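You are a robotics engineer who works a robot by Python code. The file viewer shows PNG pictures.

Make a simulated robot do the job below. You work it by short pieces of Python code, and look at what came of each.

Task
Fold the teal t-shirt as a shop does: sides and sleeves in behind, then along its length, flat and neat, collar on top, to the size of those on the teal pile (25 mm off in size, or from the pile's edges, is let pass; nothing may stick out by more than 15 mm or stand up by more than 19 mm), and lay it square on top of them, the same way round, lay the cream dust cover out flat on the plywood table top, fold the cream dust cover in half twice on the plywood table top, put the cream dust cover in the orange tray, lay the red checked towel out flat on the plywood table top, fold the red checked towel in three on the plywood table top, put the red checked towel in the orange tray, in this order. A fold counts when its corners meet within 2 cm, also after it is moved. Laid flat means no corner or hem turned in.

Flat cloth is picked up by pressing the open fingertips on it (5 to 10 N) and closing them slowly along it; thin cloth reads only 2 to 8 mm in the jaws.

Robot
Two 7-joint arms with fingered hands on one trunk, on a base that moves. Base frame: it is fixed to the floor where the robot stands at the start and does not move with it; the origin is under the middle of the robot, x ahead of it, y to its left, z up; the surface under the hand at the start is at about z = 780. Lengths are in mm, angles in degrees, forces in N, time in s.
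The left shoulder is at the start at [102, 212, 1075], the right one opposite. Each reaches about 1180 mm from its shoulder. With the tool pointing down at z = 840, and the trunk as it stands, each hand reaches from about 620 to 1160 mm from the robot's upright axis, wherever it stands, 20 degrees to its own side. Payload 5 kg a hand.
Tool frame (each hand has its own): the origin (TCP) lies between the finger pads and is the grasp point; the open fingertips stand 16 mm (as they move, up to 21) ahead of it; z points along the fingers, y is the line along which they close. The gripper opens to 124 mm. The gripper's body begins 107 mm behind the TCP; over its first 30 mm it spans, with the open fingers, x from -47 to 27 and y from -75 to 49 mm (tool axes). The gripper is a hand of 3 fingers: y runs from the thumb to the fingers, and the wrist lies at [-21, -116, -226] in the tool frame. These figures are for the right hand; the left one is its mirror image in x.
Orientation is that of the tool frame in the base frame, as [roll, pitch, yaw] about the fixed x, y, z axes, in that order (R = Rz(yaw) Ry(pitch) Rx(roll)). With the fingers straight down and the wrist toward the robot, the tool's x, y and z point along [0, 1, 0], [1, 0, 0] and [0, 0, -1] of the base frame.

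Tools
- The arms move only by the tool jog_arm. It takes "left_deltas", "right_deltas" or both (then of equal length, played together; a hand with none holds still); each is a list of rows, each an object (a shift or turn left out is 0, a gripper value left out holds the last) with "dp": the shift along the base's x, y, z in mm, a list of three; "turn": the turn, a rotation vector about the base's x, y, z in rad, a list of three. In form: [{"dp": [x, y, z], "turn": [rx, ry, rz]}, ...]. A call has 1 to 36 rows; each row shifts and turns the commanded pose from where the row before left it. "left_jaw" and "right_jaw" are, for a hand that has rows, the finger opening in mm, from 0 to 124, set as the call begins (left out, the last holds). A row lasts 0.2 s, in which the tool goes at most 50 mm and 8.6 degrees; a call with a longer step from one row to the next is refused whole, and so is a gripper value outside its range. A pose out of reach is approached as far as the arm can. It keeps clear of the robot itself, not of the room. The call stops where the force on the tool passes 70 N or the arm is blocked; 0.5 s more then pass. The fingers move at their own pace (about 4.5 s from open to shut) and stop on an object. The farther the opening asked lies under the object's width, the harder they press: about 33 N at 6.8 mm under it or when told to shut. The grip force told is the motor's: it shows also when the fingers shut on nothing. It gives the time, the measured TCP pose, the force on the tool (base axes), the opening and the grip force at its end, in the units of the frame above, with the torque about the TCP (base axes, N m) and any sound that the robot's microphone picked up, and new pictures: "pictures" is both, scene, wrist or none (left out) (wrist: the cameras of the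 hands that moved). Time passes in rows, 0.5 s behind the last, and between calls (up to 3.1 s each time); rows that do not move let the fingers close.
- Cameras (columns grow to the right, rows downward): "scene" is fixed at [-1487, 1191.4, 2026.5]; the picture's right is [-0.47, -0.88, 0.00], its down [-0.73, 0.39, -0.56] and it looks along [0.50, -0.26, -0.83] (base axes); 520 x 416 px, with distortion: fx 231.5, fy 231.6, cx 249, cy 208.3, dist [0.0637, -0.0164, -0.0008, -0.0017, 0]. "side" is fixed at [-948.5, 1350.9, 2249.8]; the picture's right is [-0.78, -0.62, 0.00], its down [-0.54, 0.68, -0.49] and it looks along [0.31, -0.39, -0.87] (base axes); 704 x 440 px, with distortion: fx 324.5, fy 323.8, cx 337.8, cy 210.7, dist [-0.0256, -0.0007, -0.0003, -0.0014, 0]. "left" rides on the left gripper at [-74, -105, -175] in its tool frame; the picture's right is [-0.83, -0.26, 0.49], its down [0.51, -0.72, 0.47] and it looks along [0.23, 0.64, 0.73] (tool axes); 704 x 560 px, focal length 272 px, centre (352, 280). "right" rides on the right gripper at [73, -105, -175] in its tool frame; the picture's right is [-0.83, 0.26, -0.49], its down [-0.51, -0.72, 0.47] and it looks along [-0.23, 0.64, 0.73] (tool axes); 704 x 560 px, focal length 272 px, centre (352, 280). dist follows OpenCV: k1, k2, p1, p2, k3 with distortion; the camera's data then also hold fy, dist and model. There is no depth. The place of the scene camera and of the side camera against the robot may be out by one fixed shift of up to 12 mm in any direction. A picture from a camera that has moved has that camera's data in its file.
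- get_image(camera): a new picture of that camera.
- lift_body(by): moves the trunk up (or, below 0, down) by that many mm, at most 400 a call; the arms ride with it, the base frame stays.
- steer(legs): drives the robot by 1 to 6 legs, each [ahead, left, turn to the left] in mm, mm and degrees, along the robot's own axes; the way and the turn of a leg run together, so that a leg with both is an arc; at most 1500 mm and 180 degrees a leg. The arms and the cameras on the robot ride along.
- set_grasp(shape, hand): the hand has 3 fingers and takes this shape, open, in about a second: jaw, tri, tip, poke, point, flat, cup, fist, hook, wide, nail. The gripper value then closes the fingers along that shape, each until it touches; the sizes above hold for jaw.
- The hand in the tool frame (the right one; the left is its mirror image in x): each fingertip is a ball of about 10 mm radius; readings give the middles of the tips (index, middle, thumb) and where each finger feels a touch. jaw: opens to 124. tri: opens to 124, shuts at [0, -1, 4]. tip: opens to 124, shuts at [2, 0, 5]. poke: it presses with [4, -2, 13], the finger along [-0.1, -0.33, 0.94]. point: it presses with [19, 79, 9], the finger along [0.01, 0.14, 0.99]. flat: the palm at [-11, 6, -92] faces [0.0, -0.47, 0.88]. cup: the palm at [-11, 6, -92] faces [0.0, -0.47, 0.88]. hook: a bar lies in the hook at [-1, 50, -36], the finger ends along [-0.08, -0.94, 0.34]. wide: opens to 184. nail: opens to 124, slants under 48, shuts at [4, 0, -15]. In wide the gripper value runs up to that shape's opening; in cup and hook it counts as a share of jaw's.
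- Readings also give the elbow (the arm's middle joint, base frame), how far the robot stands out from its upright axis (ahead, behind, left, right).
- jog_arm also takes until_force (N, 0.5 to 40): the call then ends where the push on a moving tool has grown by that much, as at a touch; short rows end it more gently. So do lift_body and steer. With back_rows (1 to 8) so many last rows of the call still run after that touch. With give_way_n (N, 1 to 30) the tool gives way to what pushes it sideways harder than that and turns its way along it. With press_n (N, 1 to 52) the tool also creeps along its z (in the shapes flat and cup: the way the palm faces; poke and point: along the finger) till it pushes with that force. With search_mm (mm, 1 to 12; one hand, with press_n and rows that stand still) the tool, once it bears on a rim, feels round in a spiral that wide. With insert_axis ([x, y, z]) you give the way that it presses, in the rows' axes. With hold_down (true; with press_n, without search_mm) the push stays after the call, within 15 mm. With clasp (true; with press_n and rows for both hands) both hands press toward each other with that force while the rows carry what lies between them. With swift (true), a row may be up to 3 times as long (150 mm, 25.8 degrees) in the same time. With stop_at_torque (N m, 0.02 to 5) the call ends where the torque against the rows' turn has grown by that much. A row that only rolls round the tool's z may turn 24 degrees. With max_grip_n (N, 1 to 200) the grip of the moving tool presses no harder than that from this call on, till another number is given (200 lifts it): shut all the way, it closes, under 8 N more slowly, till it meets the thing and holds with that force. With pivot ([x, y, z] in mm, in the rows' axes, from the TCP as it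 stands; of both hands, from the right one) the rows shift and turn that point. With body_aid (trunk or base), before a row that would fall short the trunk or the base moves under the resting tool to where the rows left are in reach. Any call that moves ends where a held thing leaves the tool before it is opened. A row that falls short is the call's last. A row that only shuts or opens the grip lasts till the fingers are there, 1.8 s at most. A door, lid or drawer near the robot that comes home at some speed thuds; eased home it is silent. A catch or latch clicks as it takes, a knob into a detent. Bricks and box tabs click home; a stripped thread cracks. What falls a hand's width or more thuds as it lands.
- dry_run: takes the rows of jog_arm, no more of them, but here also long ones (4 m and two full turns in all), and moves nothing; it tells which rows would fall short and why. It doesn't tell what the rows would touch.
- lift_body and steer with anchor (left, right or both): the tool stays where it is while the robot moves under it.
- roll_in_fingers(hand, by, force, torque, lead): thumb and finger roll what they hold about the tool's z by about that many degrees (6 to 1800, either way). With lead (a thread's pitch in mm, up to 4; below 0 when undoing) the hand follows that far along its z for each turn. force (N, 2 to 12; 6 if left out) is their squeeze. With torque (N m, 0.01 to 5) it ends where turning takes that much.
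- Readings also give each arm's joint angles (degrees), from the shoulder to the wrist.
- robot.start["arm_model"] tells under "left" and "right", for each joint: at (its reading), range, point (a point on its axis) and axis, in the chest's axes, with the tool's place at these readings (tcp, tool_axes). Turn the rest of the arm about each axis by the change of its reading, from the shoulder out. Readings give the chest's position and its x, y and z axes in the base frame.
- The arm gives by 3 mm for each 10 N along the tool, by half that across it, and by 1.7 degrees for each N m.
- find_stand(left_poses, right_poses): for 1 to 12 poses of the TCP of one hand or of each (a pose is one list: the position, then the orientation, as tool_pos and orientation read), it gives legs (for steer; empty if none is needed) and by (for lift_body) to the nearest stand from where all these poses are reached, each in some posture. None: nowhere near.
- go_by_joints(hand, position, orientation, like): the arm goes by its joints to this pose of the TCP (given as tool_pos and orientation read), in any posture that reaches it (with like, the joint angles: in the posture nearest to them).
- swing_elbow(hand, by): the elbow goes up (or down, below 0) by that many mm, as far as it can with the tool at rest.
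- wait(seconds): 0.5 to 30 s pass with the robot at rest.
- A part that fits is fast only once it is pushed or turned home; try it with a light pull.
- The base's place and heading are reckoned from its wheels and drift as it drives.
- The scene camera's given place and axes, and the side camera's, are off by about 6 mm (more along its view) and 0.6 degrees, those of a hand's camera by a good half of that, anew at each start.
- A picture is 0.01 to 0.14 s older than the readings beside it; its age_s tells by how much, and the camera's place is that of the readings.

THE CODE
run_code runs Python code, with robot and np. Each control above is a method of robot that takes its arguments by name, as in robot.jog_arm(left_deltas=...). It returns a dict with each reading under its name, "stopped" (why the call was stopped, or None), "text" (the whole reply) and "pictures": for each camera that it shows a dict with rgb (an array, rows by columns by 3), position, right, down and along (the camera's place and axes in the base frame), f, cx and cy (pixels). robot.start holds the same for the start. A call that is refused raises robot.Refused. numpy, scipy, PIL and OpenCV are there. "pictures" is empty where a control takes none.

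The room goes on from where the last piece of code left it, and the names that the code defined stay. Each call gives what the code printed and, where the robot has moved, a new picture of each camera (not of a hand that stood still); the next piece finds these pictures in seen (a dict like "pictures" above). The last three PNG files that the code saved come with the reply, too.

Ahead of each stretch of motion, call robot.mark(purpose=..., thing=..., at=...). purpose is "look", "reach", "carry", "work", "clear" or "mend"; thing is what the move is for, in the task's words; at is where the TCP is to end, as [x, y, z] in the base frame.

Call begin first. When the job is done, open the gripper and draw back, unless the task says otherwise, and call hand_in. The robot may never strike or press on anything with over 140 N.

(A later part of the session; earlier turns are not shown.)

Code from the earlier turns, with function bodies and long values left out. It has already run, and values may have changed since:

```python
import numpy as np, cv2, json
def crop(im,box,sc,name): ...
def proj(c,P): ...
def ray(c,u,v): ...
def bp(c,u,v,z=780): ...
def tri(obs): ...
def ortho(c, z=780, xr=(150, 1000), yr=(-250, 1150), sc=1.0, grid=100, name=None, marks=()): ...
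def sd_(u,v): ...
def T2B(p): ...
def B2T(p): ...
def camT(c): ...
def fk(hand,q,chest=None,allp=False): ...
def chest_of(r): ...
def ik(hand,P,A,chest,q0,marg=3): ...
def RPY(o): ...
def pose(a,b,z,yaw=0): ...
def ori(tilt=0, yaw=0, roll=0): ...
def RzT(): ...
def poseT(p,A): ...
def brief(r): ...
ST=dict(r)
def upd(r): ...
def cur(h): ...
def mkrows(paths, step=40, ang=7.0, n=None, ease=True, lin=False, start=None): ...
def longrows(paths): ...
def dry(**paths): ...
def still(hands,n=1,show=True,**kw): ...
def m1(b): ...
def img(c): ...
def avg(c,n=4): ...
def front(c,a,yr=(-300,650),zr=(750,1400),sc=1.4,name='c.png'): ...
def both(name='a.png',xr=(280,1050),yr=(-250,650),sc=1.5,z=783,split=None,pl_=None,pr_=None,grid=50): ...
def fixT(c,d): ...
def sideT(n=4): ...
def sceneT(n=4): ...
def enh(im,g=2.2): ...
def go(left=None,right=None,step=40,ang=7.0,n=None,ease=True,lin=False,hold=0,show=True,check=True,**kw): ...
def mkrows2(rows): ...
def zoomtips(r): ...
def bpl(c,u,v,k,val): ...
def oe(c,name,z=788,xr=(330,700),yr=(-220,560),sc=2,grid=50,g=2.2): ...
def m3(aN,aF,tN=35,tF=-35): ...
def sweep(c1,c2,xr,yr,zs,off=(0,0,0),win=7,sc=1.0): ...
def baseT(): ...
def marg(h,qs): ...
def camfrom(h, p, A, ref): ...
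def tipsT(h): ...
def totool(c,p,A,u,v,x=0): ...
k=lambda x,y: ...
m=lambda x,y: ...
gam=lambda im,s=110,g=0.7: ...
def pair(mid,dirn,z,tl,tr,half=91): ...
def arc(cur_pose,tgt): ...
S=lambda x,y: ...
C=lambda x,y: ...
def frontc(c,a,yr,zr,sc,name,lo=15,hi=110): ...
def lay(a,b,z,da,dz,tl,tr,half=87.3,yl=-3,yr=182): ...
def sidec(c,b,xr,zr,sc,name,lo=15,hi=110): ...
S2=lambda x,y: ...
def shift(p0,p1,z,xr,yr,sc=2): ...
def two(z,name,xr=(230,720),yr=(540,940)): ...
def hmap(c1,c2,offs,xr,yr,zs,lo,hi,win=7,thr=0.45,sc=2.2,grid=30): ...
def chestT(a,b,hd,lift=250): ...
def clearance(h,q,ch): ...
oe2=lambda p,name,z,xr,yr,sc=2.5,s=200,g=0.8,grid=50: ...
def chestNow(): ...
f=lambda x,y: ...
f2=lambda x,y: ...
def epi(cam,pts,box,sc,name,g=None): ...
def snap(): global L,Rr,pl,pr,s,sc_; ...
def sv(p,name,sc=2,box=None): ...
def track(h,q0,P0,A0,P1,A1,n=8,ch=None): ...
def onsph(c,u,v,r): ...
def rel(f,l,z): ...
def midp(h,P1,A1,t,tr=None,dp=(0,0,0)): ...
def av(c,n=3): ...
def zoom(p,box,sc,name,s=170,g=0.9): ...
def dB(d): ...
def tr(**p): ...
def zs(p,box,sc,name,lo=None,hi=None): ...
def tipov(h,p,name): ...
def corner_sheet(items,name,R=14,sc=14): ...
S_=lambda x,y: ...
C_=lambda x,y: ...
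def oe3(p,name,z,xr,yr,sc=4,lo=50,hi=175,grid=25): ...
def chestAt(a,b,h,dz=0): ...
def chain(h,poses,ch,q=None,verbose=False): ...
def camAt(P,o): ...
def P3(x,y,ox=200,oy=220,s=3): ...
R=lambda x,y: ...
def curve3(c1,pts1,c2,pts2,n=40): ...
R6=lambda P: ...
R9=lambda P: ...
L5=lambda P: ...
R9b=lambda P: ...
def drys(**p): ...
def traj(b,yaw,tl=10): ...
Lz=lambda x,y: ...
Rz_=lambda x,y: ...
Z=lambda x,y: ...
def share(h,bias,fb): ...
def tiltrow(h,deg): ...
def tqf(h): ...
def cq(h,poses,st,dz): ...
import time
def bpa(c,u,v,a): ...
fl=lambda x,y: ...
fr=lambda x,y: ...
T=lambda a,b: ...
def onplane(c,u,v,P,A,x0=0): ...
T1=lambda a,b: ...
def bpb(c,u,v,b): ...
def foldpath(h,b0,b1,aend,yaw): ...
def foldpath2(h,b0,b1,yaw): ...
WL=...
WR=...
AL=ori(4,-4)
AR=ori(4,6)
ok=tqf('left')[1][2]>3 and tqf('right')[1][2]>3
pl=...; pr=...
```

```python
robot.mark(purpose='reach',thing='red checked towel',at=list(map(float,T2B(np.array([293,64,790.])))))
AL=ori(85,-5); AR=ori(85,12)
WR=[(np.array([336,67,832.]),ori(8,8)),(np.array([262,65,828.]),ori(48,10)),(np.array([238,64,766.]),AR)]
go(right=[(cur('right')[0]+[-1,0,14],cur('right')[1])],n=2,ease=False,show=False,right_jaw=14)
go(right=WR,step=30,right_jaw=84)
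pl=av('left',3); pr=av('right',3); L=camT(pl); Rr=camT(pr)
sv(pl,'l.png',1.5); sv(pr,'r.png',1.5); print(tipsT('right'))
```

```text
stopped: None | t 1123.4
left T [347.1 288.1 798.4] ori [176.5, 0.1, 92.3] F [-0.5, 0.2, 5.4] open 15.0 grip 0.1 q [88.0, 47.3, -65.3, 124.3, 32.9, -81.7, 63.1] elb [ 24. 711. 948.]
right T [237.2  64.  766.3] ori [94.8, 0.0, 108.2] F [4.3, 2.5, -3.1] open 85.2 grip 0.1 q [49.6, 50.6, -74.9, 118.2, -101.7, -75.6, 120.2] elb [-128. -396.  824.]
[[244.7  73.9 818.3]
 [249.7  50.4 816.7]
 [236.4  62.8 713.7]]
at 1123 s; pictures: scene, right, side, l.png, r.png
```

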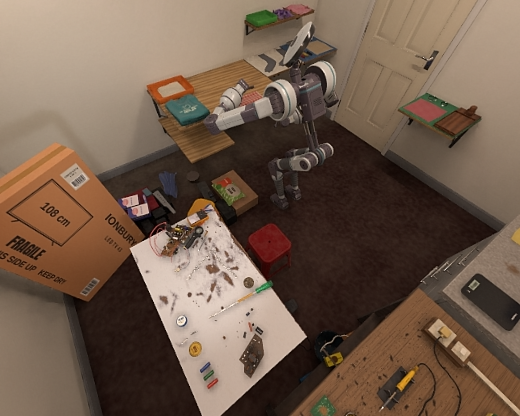

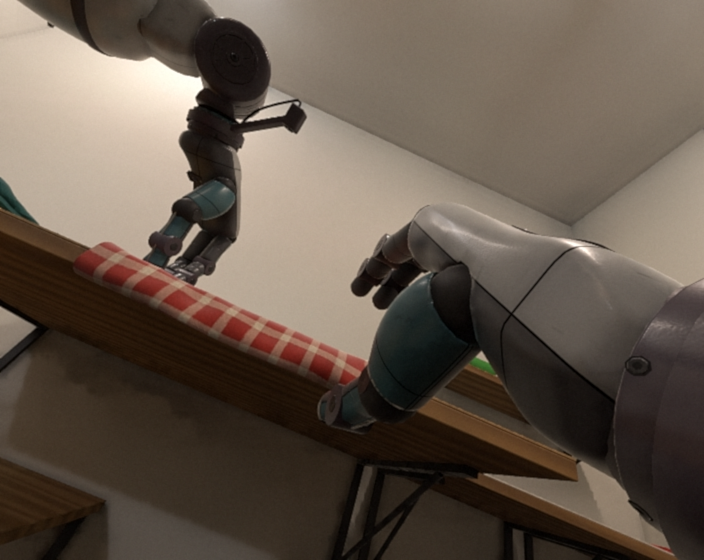

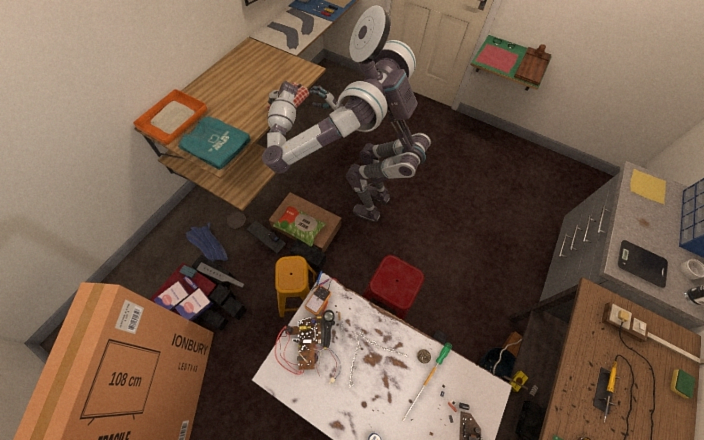

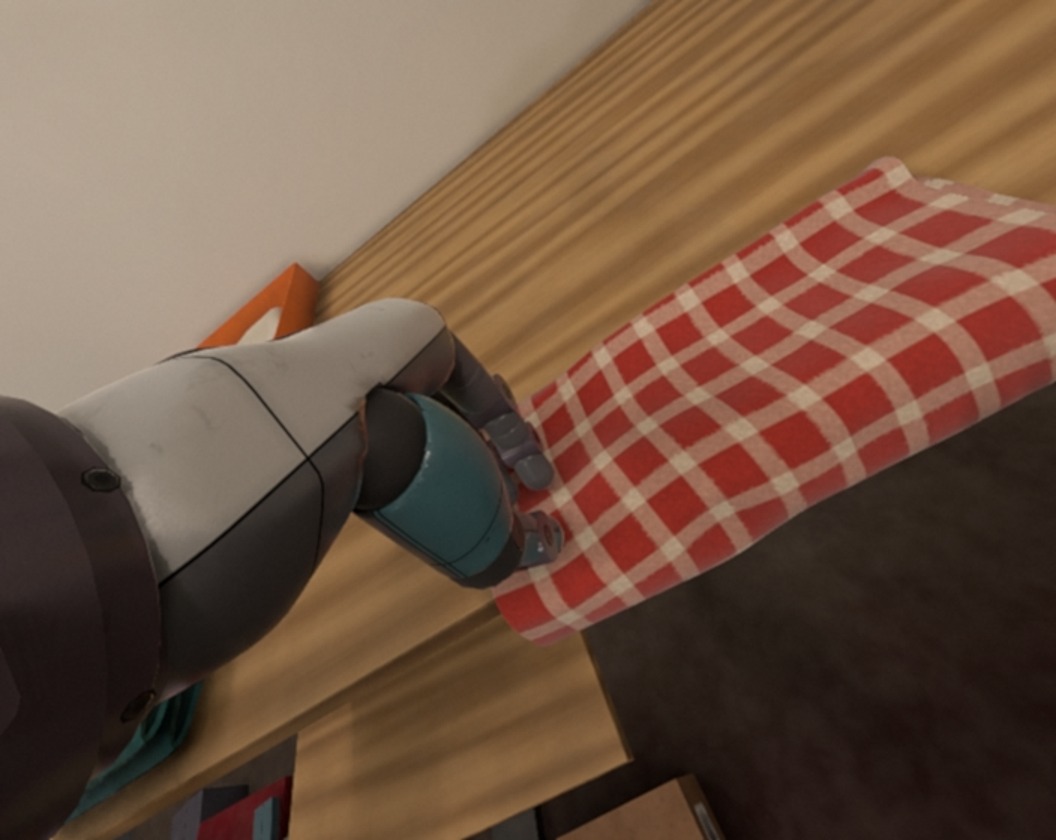

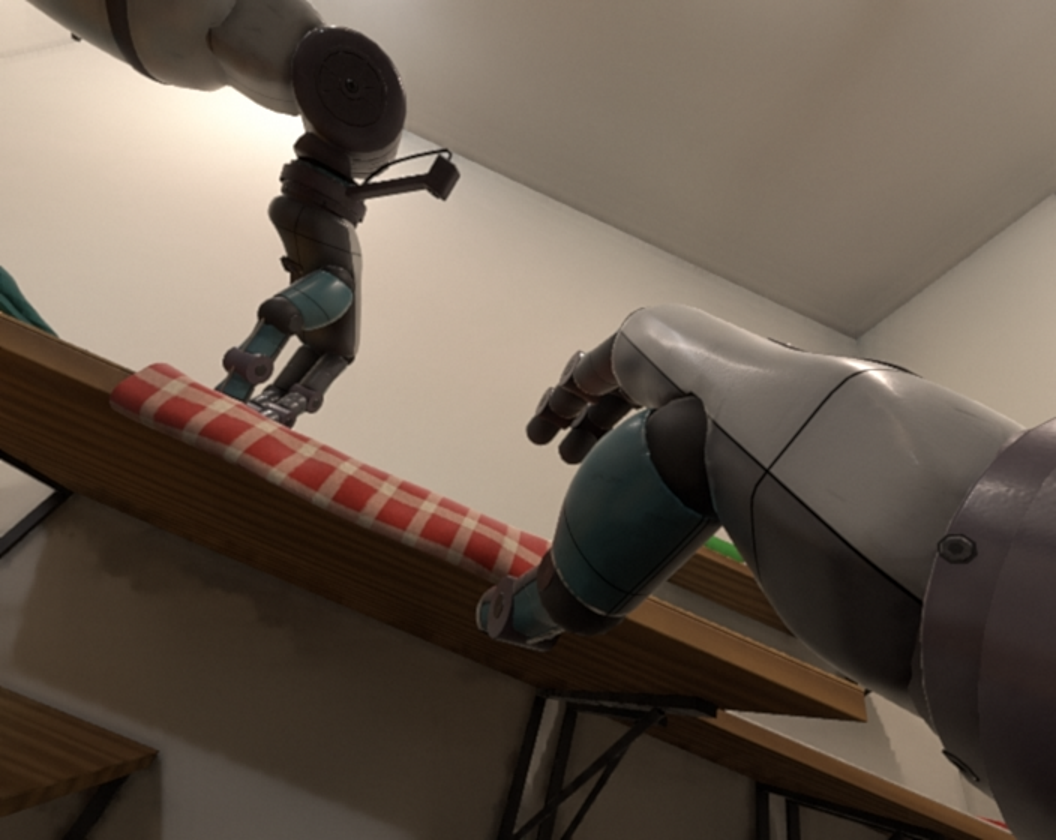

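```python
print([bpa(Rr,490/1.5,581/1.5,a) for a in (285,300)])
WR=[(np.array([280,64,766.]),AR),(np.array([324,64,767.]),AR),(np.array([322,64,781.]),AR),(np.array([306,64,790.]),AR),(np.array([296,64,803.]),AR),(np.array([293.5,64,813.]),AR)]
go(right=WR,step=9,right_jaw=84,show=False)
pr=av('right',2); sv(pr,'r0.png',1.5)
rl=[{'dp':dB([-0.05,0,-22/14])}]*14+[{'dp':[0,0,0]}]*5
r=upd(robot.jog_arm(right_deltas=rl,right_jaw=0)); brief(r)
pl=av('left',3); pr=av('right',3); L=camT(pl); Rr=camT(pr)
sv(pl,'l.png',1.5); sv(pr,'r.png',1.5); print(tipsT('right'))
```

```text
[array([285. ,  64.7, 734.8]), array([300. ,  62.6, 738.4])]
stopped: None | t 1131.6
left T [347.5 288.1 797.4] ori [176.4, 0.1, 92.3] F [1.5, 0.7, 3.7] open 9.9 grip 0.7 q [88.0, 47.3, -65.3, 124.4, 32.7, -81.7, 63.2] elb [ 24. 710. 947.]
right T [294.3  63.7 790.2] ori [94.9, 0.0, 108.2] F [4.0, 2.6, -2.3] open 0.0 grip 33.4 q [53.8, 49.9, -71.9, 117.0, -96.7, -71.2, 120.6] elb [-103. -391.  828.]
[[298.1  72.6 795. ]
 [302.2  48.6 793.9]
 [297.1  65.1 776.3]]
at 1132 s; pictures: scene, right, left, side, r0.png, l.png, r.png
```

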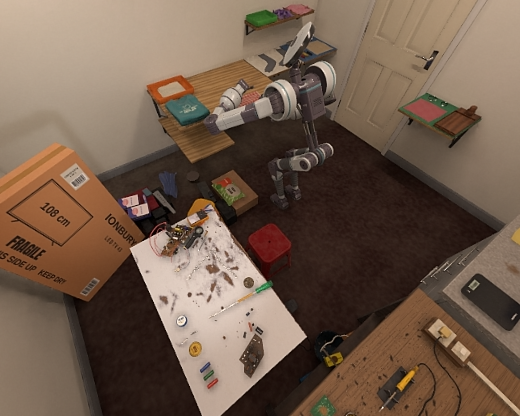

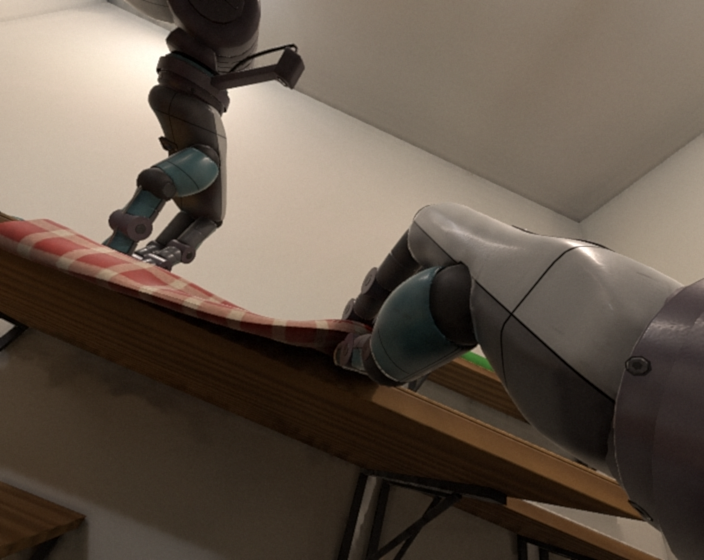

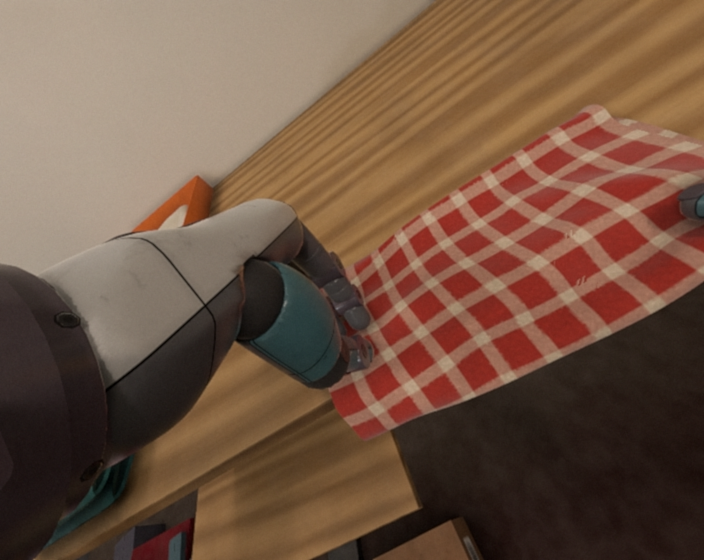

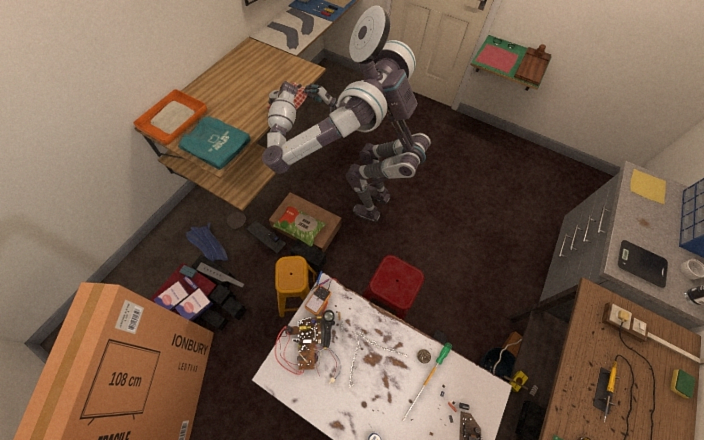

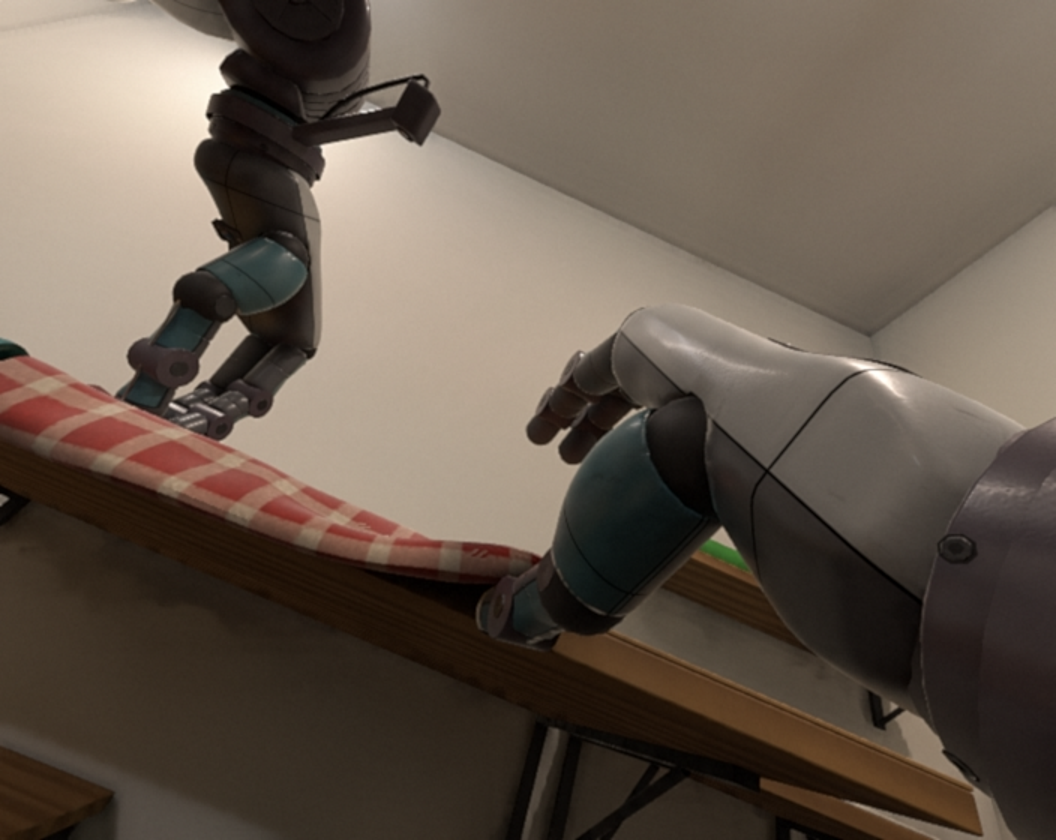

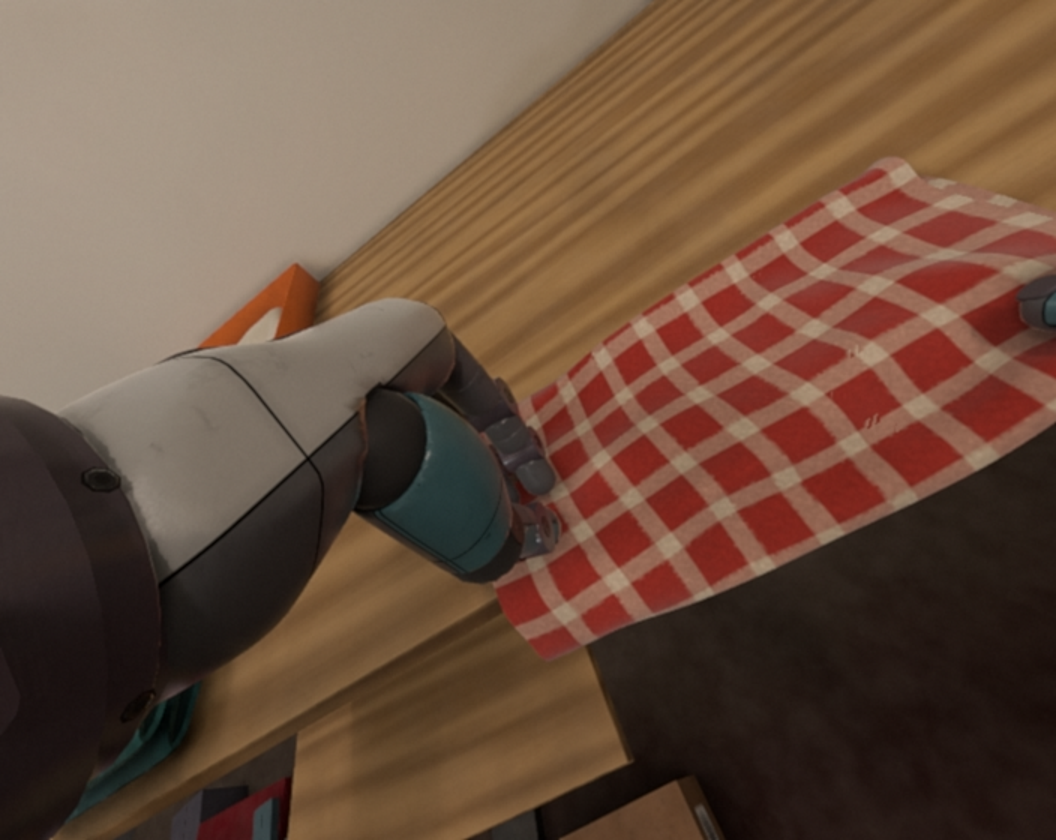

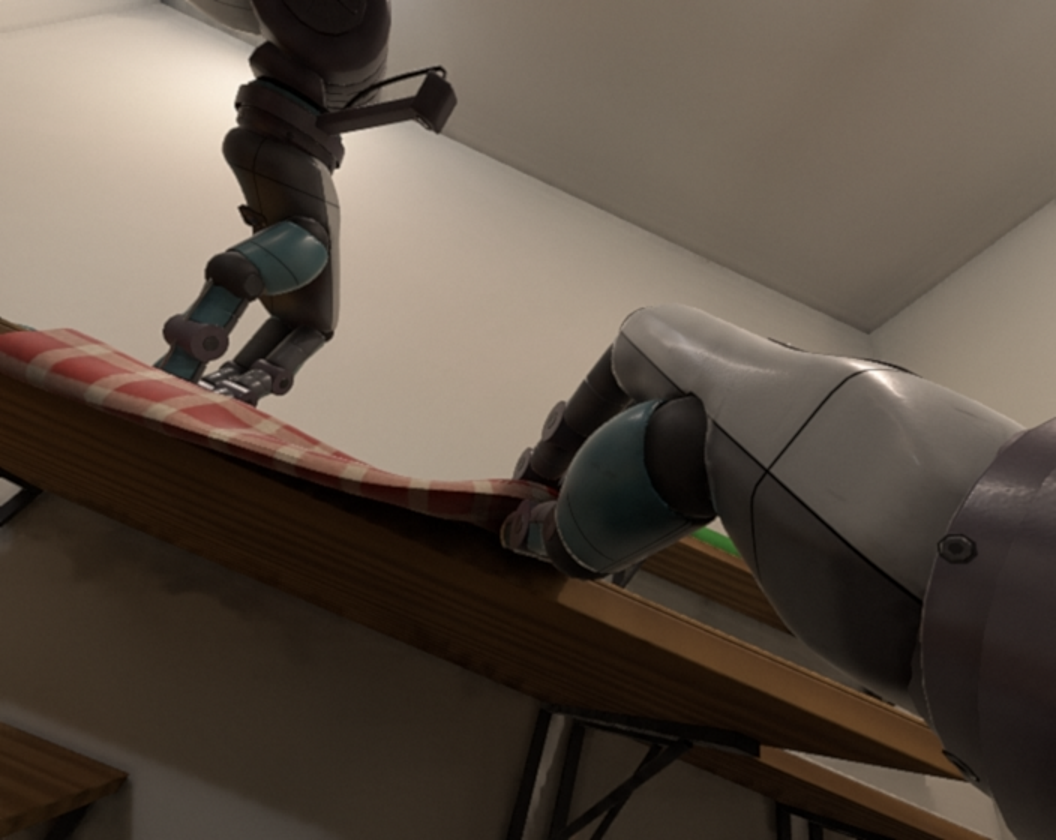

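```python
robot.mark(purpose='reach',thing='red checked towel',at=list(map(float,T2B(np.array([299,288,790.])))))
r=go(left=[(cur('left')[0]+[-1,0,16],cur('left')[1])],n=3,ease=False,left_jaw=16)
AL=ori(85,-5)
WL=[(np.array([338,289,834.]),ori(8,-5)),(np.array([266,289,830.]),ori(48,-5)),(np.array([243,288,768.]),AL)]
if not r['stopped']:
    go(left=WL,step=30,left_jaw=84)
pl=av('left',3); pr=av('right',3); L=camT(pl); Rr=camT(pr)
sv(pl,'l.png',1.5); print(tipsT('left'))
```

```text
stopped: None | t 1132.8
left T [346.2 288.7 811.9] ori [176.4, 0.1, 92.3] F [0.9, 0.7, 0.4] open 14.1 grip 0.0 q [88.8, 47.4, -64.4, 125.1, 34.1, -82.9, 62.9] elb [ 28. 711. 952.]
right T [294.3  63.7 790. ] ori [94.9, 0.0, 108.1] F [4.1, 2.4, -2.3] open 0.0 grip 33.1 q [53.8, 49.9, -71.9, 117.0, -96.7, -71.2, 120.6] elb [-103. -391.  828.]
stopped: None | t 1136.0
left T [243.3 287.9 768.6] ori [94.5, -0.3, 91.3] F [0.8, 0.4, 0.1] open 84.9 grip 0.1 q [54.2, 49.4, -79.0, 117.5, -98.6, -79.3, 116.9] elb [-142.  716.  824.]
right T [294.4  63.6 790.1] ori [95.0, 0.0, 108.2] F [4.3, 2.4, -2.3] open 0.0 grip 32.6 q [53.8, 49.9, -71.9, 117.0, -96.7, -71.2, 120.6] elb [-103. -391.  828.]
[[251.  278.4 818.9]
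 [253.4 302.5 820. ]
 [243.6 287.9 715.4]]
at 1136 s; pictures: scene, left, side, l.png
```

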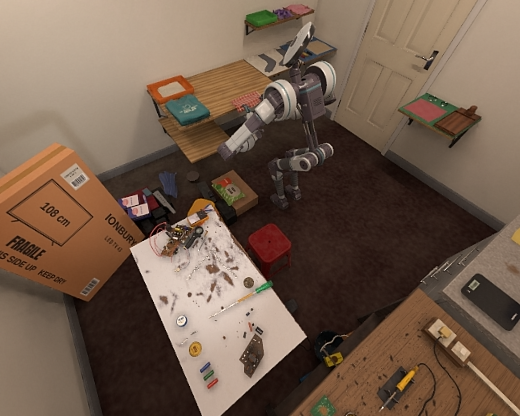

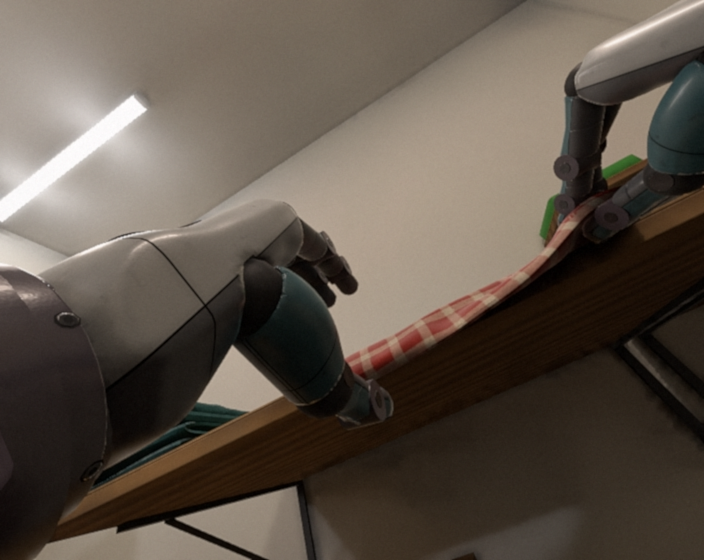

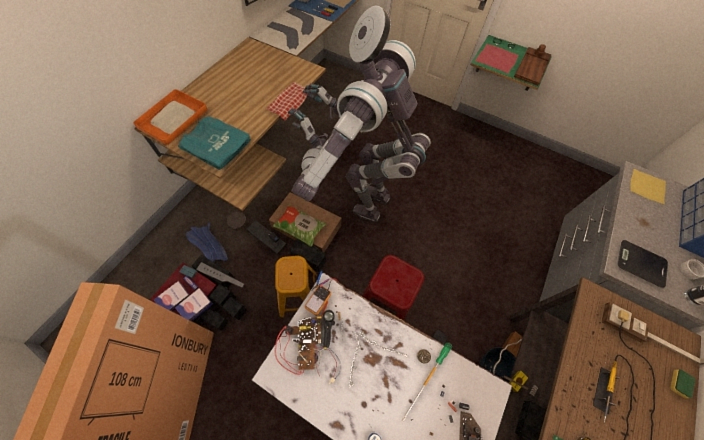

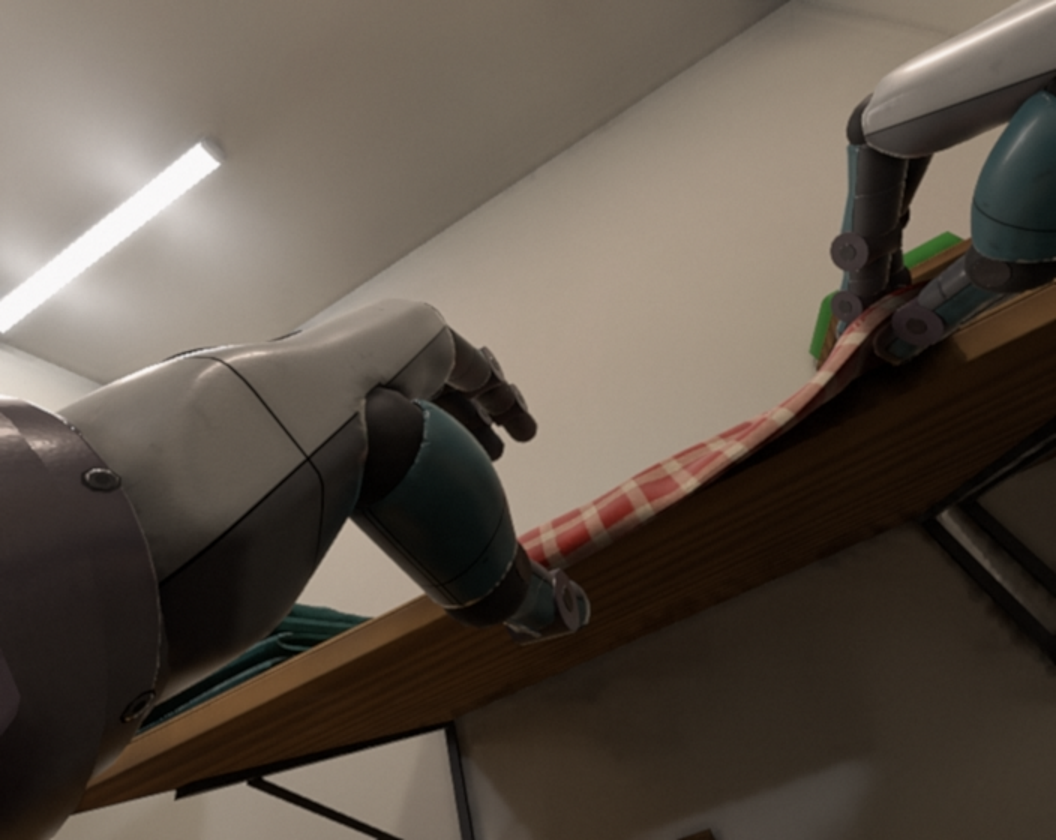

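```python
WL=[(np.array([280,288,769.]),AL),(np.array([322,288,772.]),AL),(np.array([320,288,786.]),AL),(np.array([309,288,795.]),AL),(np.array([301,288,805.]),AL),(np.array([299.5,288,814.]),AL)]
go(left=WL,step=9,left_jaw=84,show=False)
rl=[{'dp':dB([-0.05,0,-23/14])}]*14+[{'dp':[0,0,0]}]*5
r=upd(robot.jog_arm(left_deltas=rl,left_jaw=0)); brief(r)
pl=av('left',3); pr=av('right',3); L=camT(pl); Rr=camT(pr)
sv(pl,'l.png',1.5); sv(pr,'r.png',1.5)
WL=[(np.array([305,287,825.]),ori(78,-5)),(np.array([355,288,895.]),ori(50,-7)),(np.array([420,330,955.]),ori(30,-11)),(np.array([500,470,975.]),ori(22,-14))]
WR=[(np.array([300,65,825.]),ori(78,12)),(np.array([348,66.5,895.]),ori(50,10)),(np.array([402,109.5,955.]),ori(30,7)),(np.array([454,253.5,975.]),ori(22,4))]
print([round(np.linalg.norm(a[0]-b[0]),1) for a,b in zip(WL,WR)], np.linalg.norm(cur('left')[0]-cur('right')[0])); print(drys(left=WL,right=WR))
```

```text
stopped: None | t 1144.7
left T [299.5 288.1 790.4] ori [94.9, 0.2, 91.4] F [-0.2, 0.2, 1.1] open 0.0 grip 33.2 q [58.7, 48.3, -76.8, 115.7, -93.2, -75.5, 117.5] elb [-114.  710.  830.]
right T [294.1  63.5 790.1] ori [94.9, 0.0, 108.1] F [4.2, 2.4, -2.3] open 0.0 grip 33.5 q [53.8, 49.9, -71.9, 116.9, -96.8, -71.2, 120.7] elb [-102. -391.  829.]
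[np.float64(222.1), np.float64(221.6), np.float64(221.2), np.float64(221.3)] 224.6308527339911
every row is in reach
at 1145 s; pictures: scene, left, side, l.png, r.png
```

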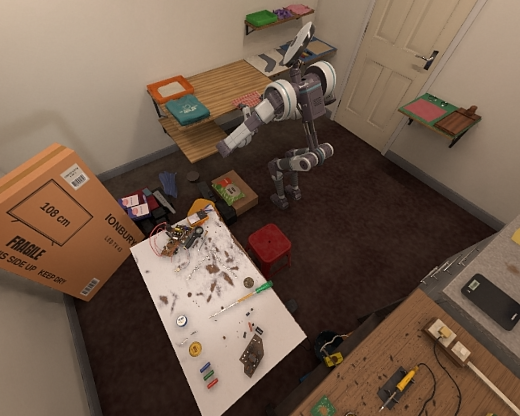

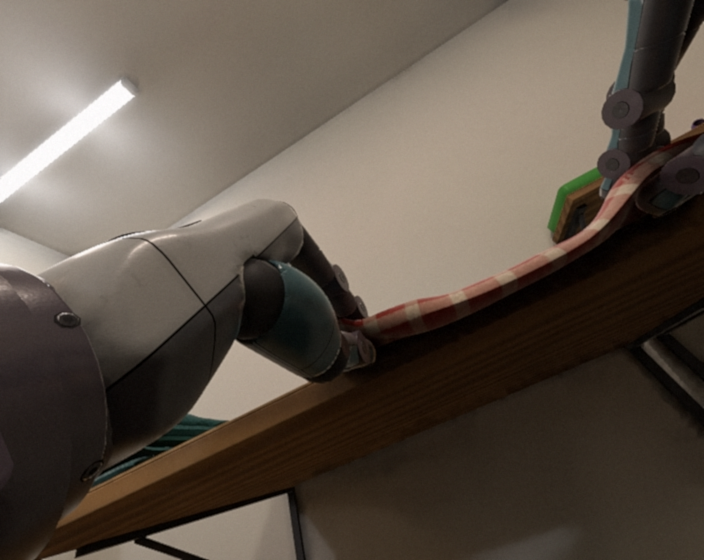

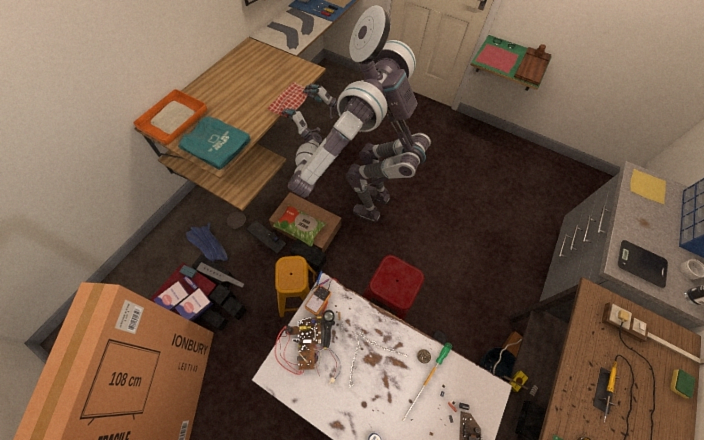

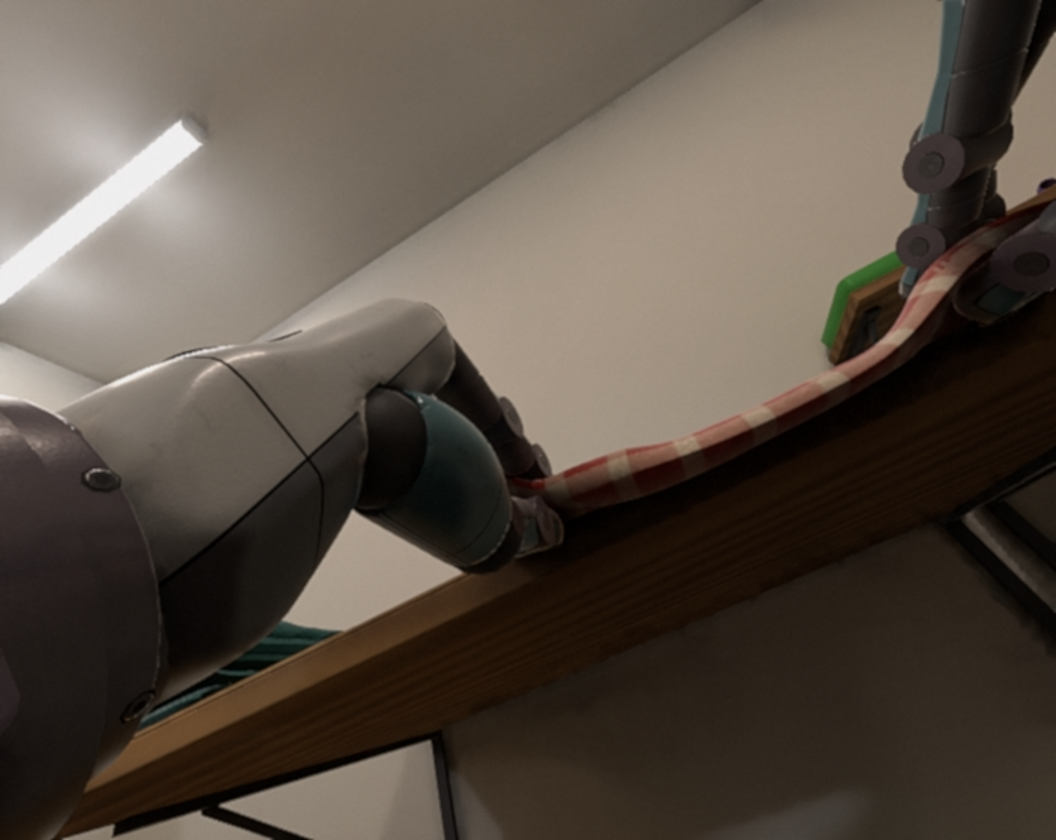

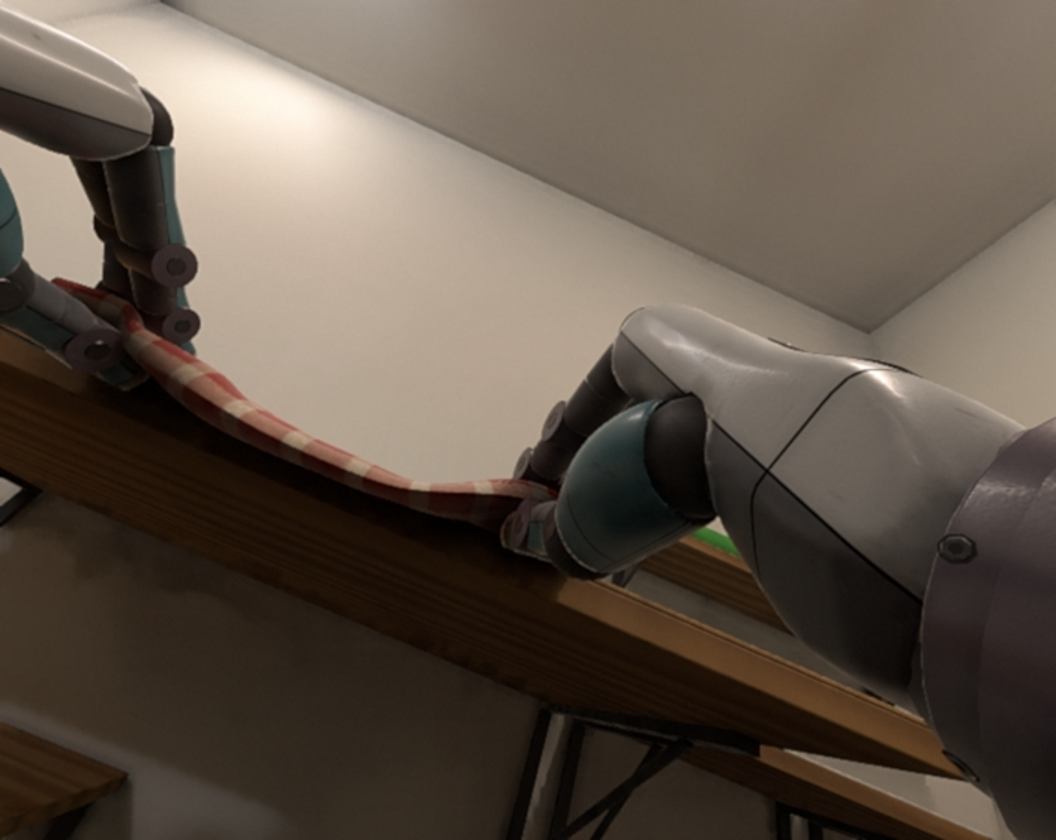

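```python
robot.mark(purpose='carry',thing='red checked towel',at=list(map(float,T2B(np.array([835,585,820.])))))
r=go(left=WL,right=WR,step=18,ang=4.5)
pl=av('left',3); pr=av('right',3); L=camT(pl); Rr=camT(pr)
sv(pl,'l.png',1.5); sv(pr,'r.png',1.5)
ps=av('side',4); zs(ps,(180,40,340,160),7,'s.png',0,200)
```

```text
stopped: None | t 1150.3
left T [500.1 469.4 975. ] ori [158.4, 0.1, 82.3] F [0.8, 0.3, -0.1] open 0.0 grip 33.0 q [104.1, 63.2, -65.0, 108.0, 53.6, -48.2, 35.9] elb [ -35.  792. 1071.]
right T [453.9 253.4 975.3] ori [158.1, 0.2, 100.4] F [1.0, 0.3, -0.9] open 0.0 grip 32.6 q [99.4, 21.2, -62.1, 112.2, 16.7, -94.7, 63.7] elb [ 188. -181.  966.]
at 1151 s; pictures: scene, right, left, side, l.png, r.png, s.png
```

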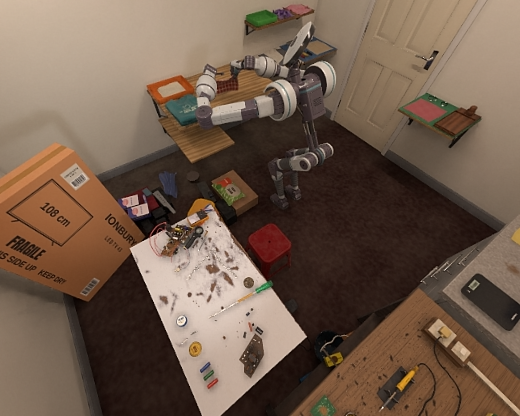

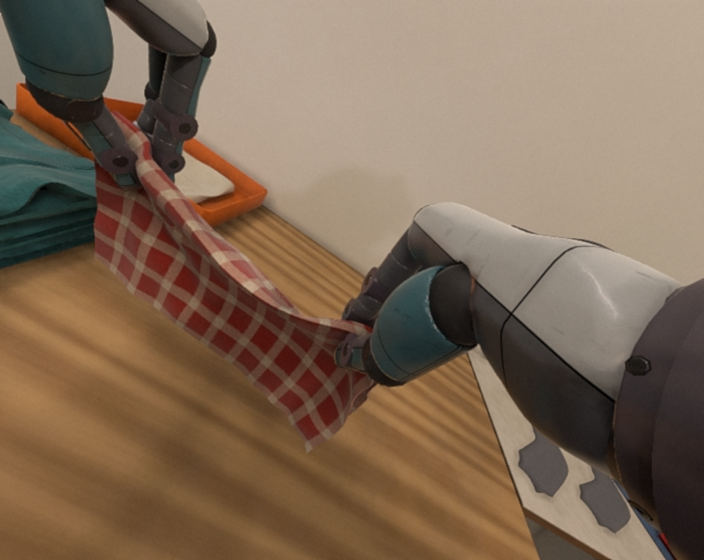

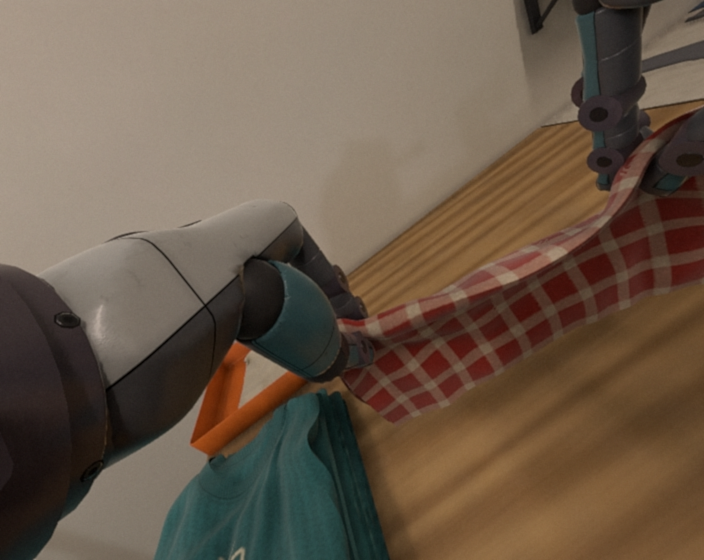

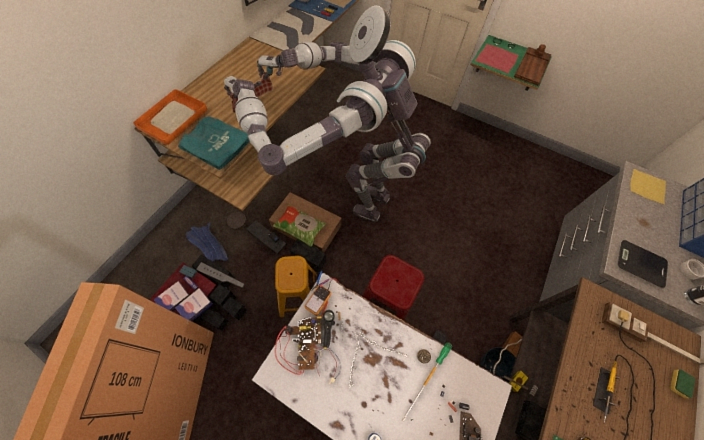

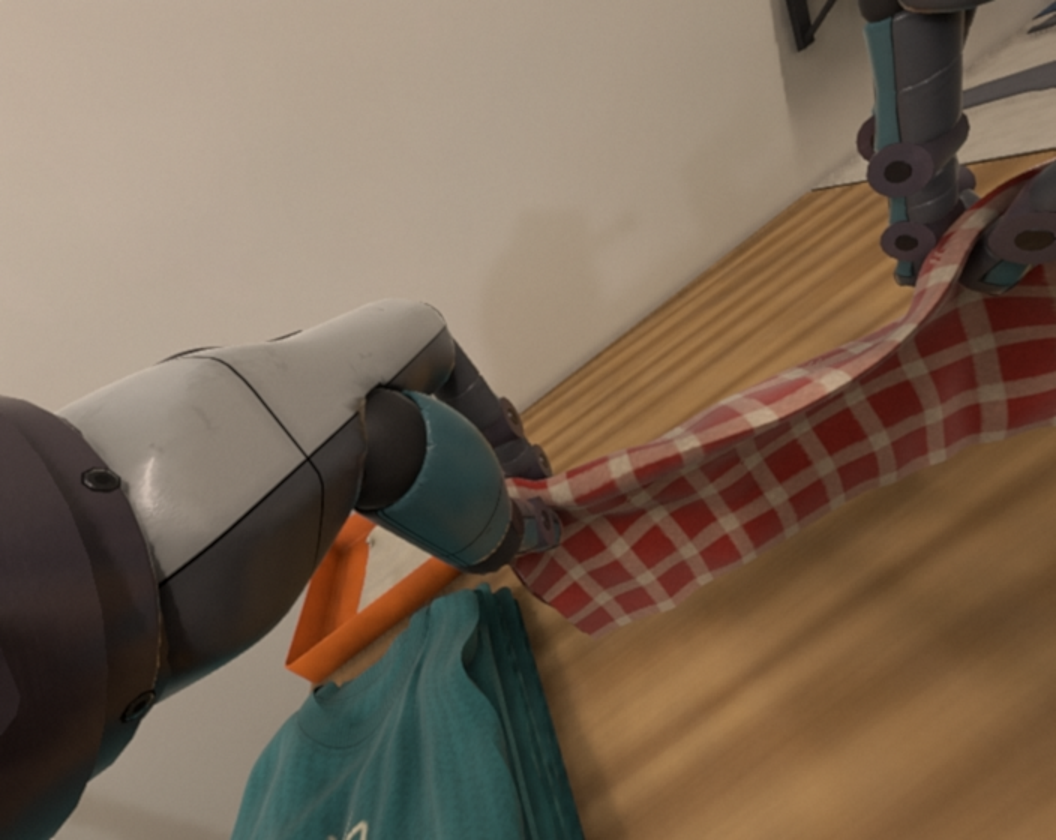

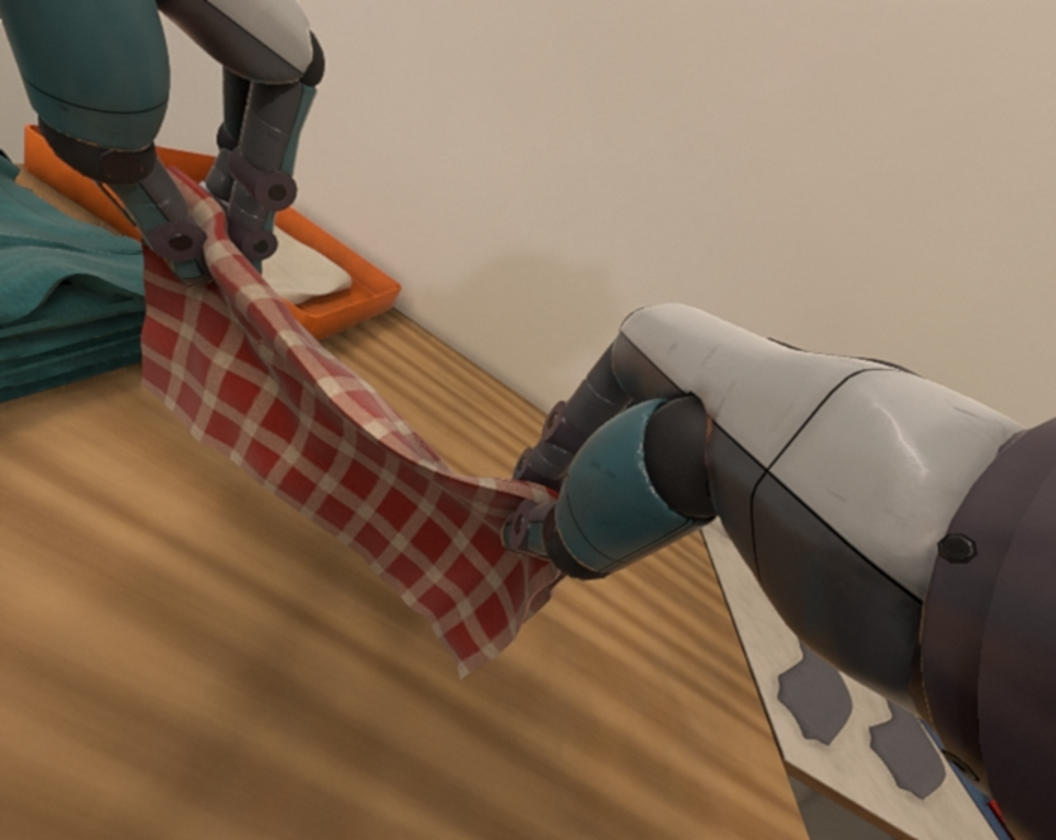

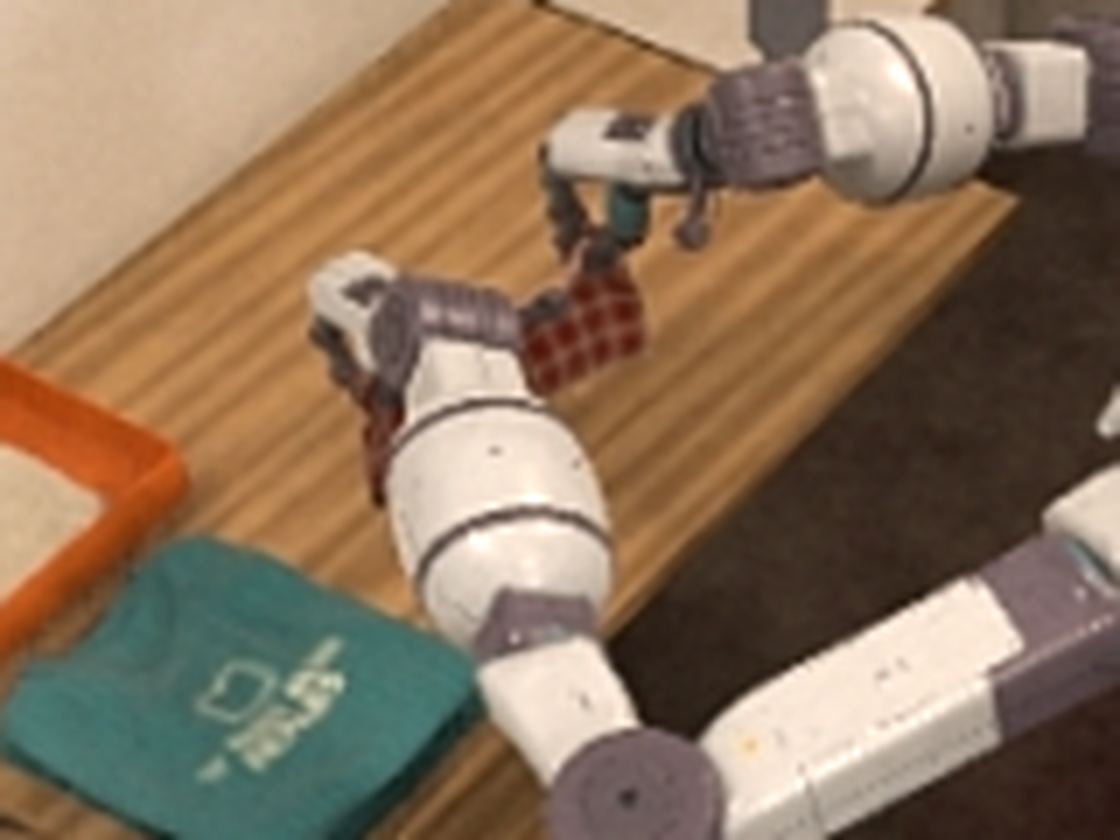

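```python
import time
print(baseT())
print(cur('left'), cur('right'))
print(ST.get('text','')[:3000] if isinstance(ST,dict) else ST)
```

```text
(np.float64(-336.12980363155225), np.float64(154.92054450786753), 2.000000000000001)
(array([500.12447155, 469.35363315, 975.        ]), array([[ 0.24192153,  0.90231359,  0.3567971 ],
       [ 0.97029425, -0.22430988, -0.09063195],
       [-0.00174533,  0.36812399, -0.92977507]])) (array([453.9499102 , 253.41651294, 975.3       ]), array([[-0.07149701,  0.92536863,  0.37226479],
       [ 0.99743471,  0.06763656,  0.02343721],
       [-0.00349065,  0.37298551, -0.9278306 ]]))
clock: 1150.3
left_tool_pos: [445.6, 521.4, 975.0]
left_orientation: [158.4, 0.1, 82.3]
left_ft_force: [0.8, 0.3, -0.1]
left_wrist_torque: [-0.06, 0.06, -0.13]
left_opening: 0.0
left_grasp_force: 33.0
left_shape: jaw
left_fingertips: [[-8.8, 4.2, 5.0], [17.2, -2.2, 2.9], [-1.3, -14.0, 4.4]]
left_joint angles: [104.1, 63.2, -65.0, 108.0, 53.6, -48.2, 35.9]
left_elbow: [-122.0, 782.9, 1071.0]
right_tool_pos: [423.4, 301.7, 975.3]
right_orientation: [158.1, 0.2, 100.4]
right_ft_force: [1.0, 0.3, -0.9]
right_wrist_torque: [0.04, 0.0, 0.06]
right_opening: 0.0
right_grasp_force: 32.6
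right_shape: jaw
right_fingertips: [[8.2, 5.0, 4.8], [-14.6, 3.0, 4.0], [0.8, -13.6, 4.2]]
right_joint angles: [99.4, 21.2, -62.1, 112.2, 16.7, -94.7, 63.7]
right_elbow: [207.1, -159.0, 966.0]
left joints allow a turn about the tool's z of: [190.0, -140.0]
right joints allow a turn about the tool's z of: [30.0, -240.0]
trunk travel left (down, up): [-329.0, 234.0]
robot x, y, heading: [-351.1, 117.1, 8.3]
stands out: [890.0, 290.0, 720.0, 440.0]
chest position: [-280.7, 128.8, 1149.1]
chest axes: [[0.8244, 0.1208, -0.5529], [-0.1449, 0.9894, 0.0], [0.5471, 0.0801, 0.8332]]
stops so far: 1
at 1151 s; pictures: none, as the robot has not moved
```

```python
ps=av('scene',2); pd=av('side',2)
sv(ps,'scene_now.png',2); sv(pd,'side_now.png',2)
print(arc(baseT(),(35,150,14)))
```

```text
[367.50450790792195, -56.627385130368594, 12.0]
at 1151 s; pictures: scene_now.png, side_now.png
```

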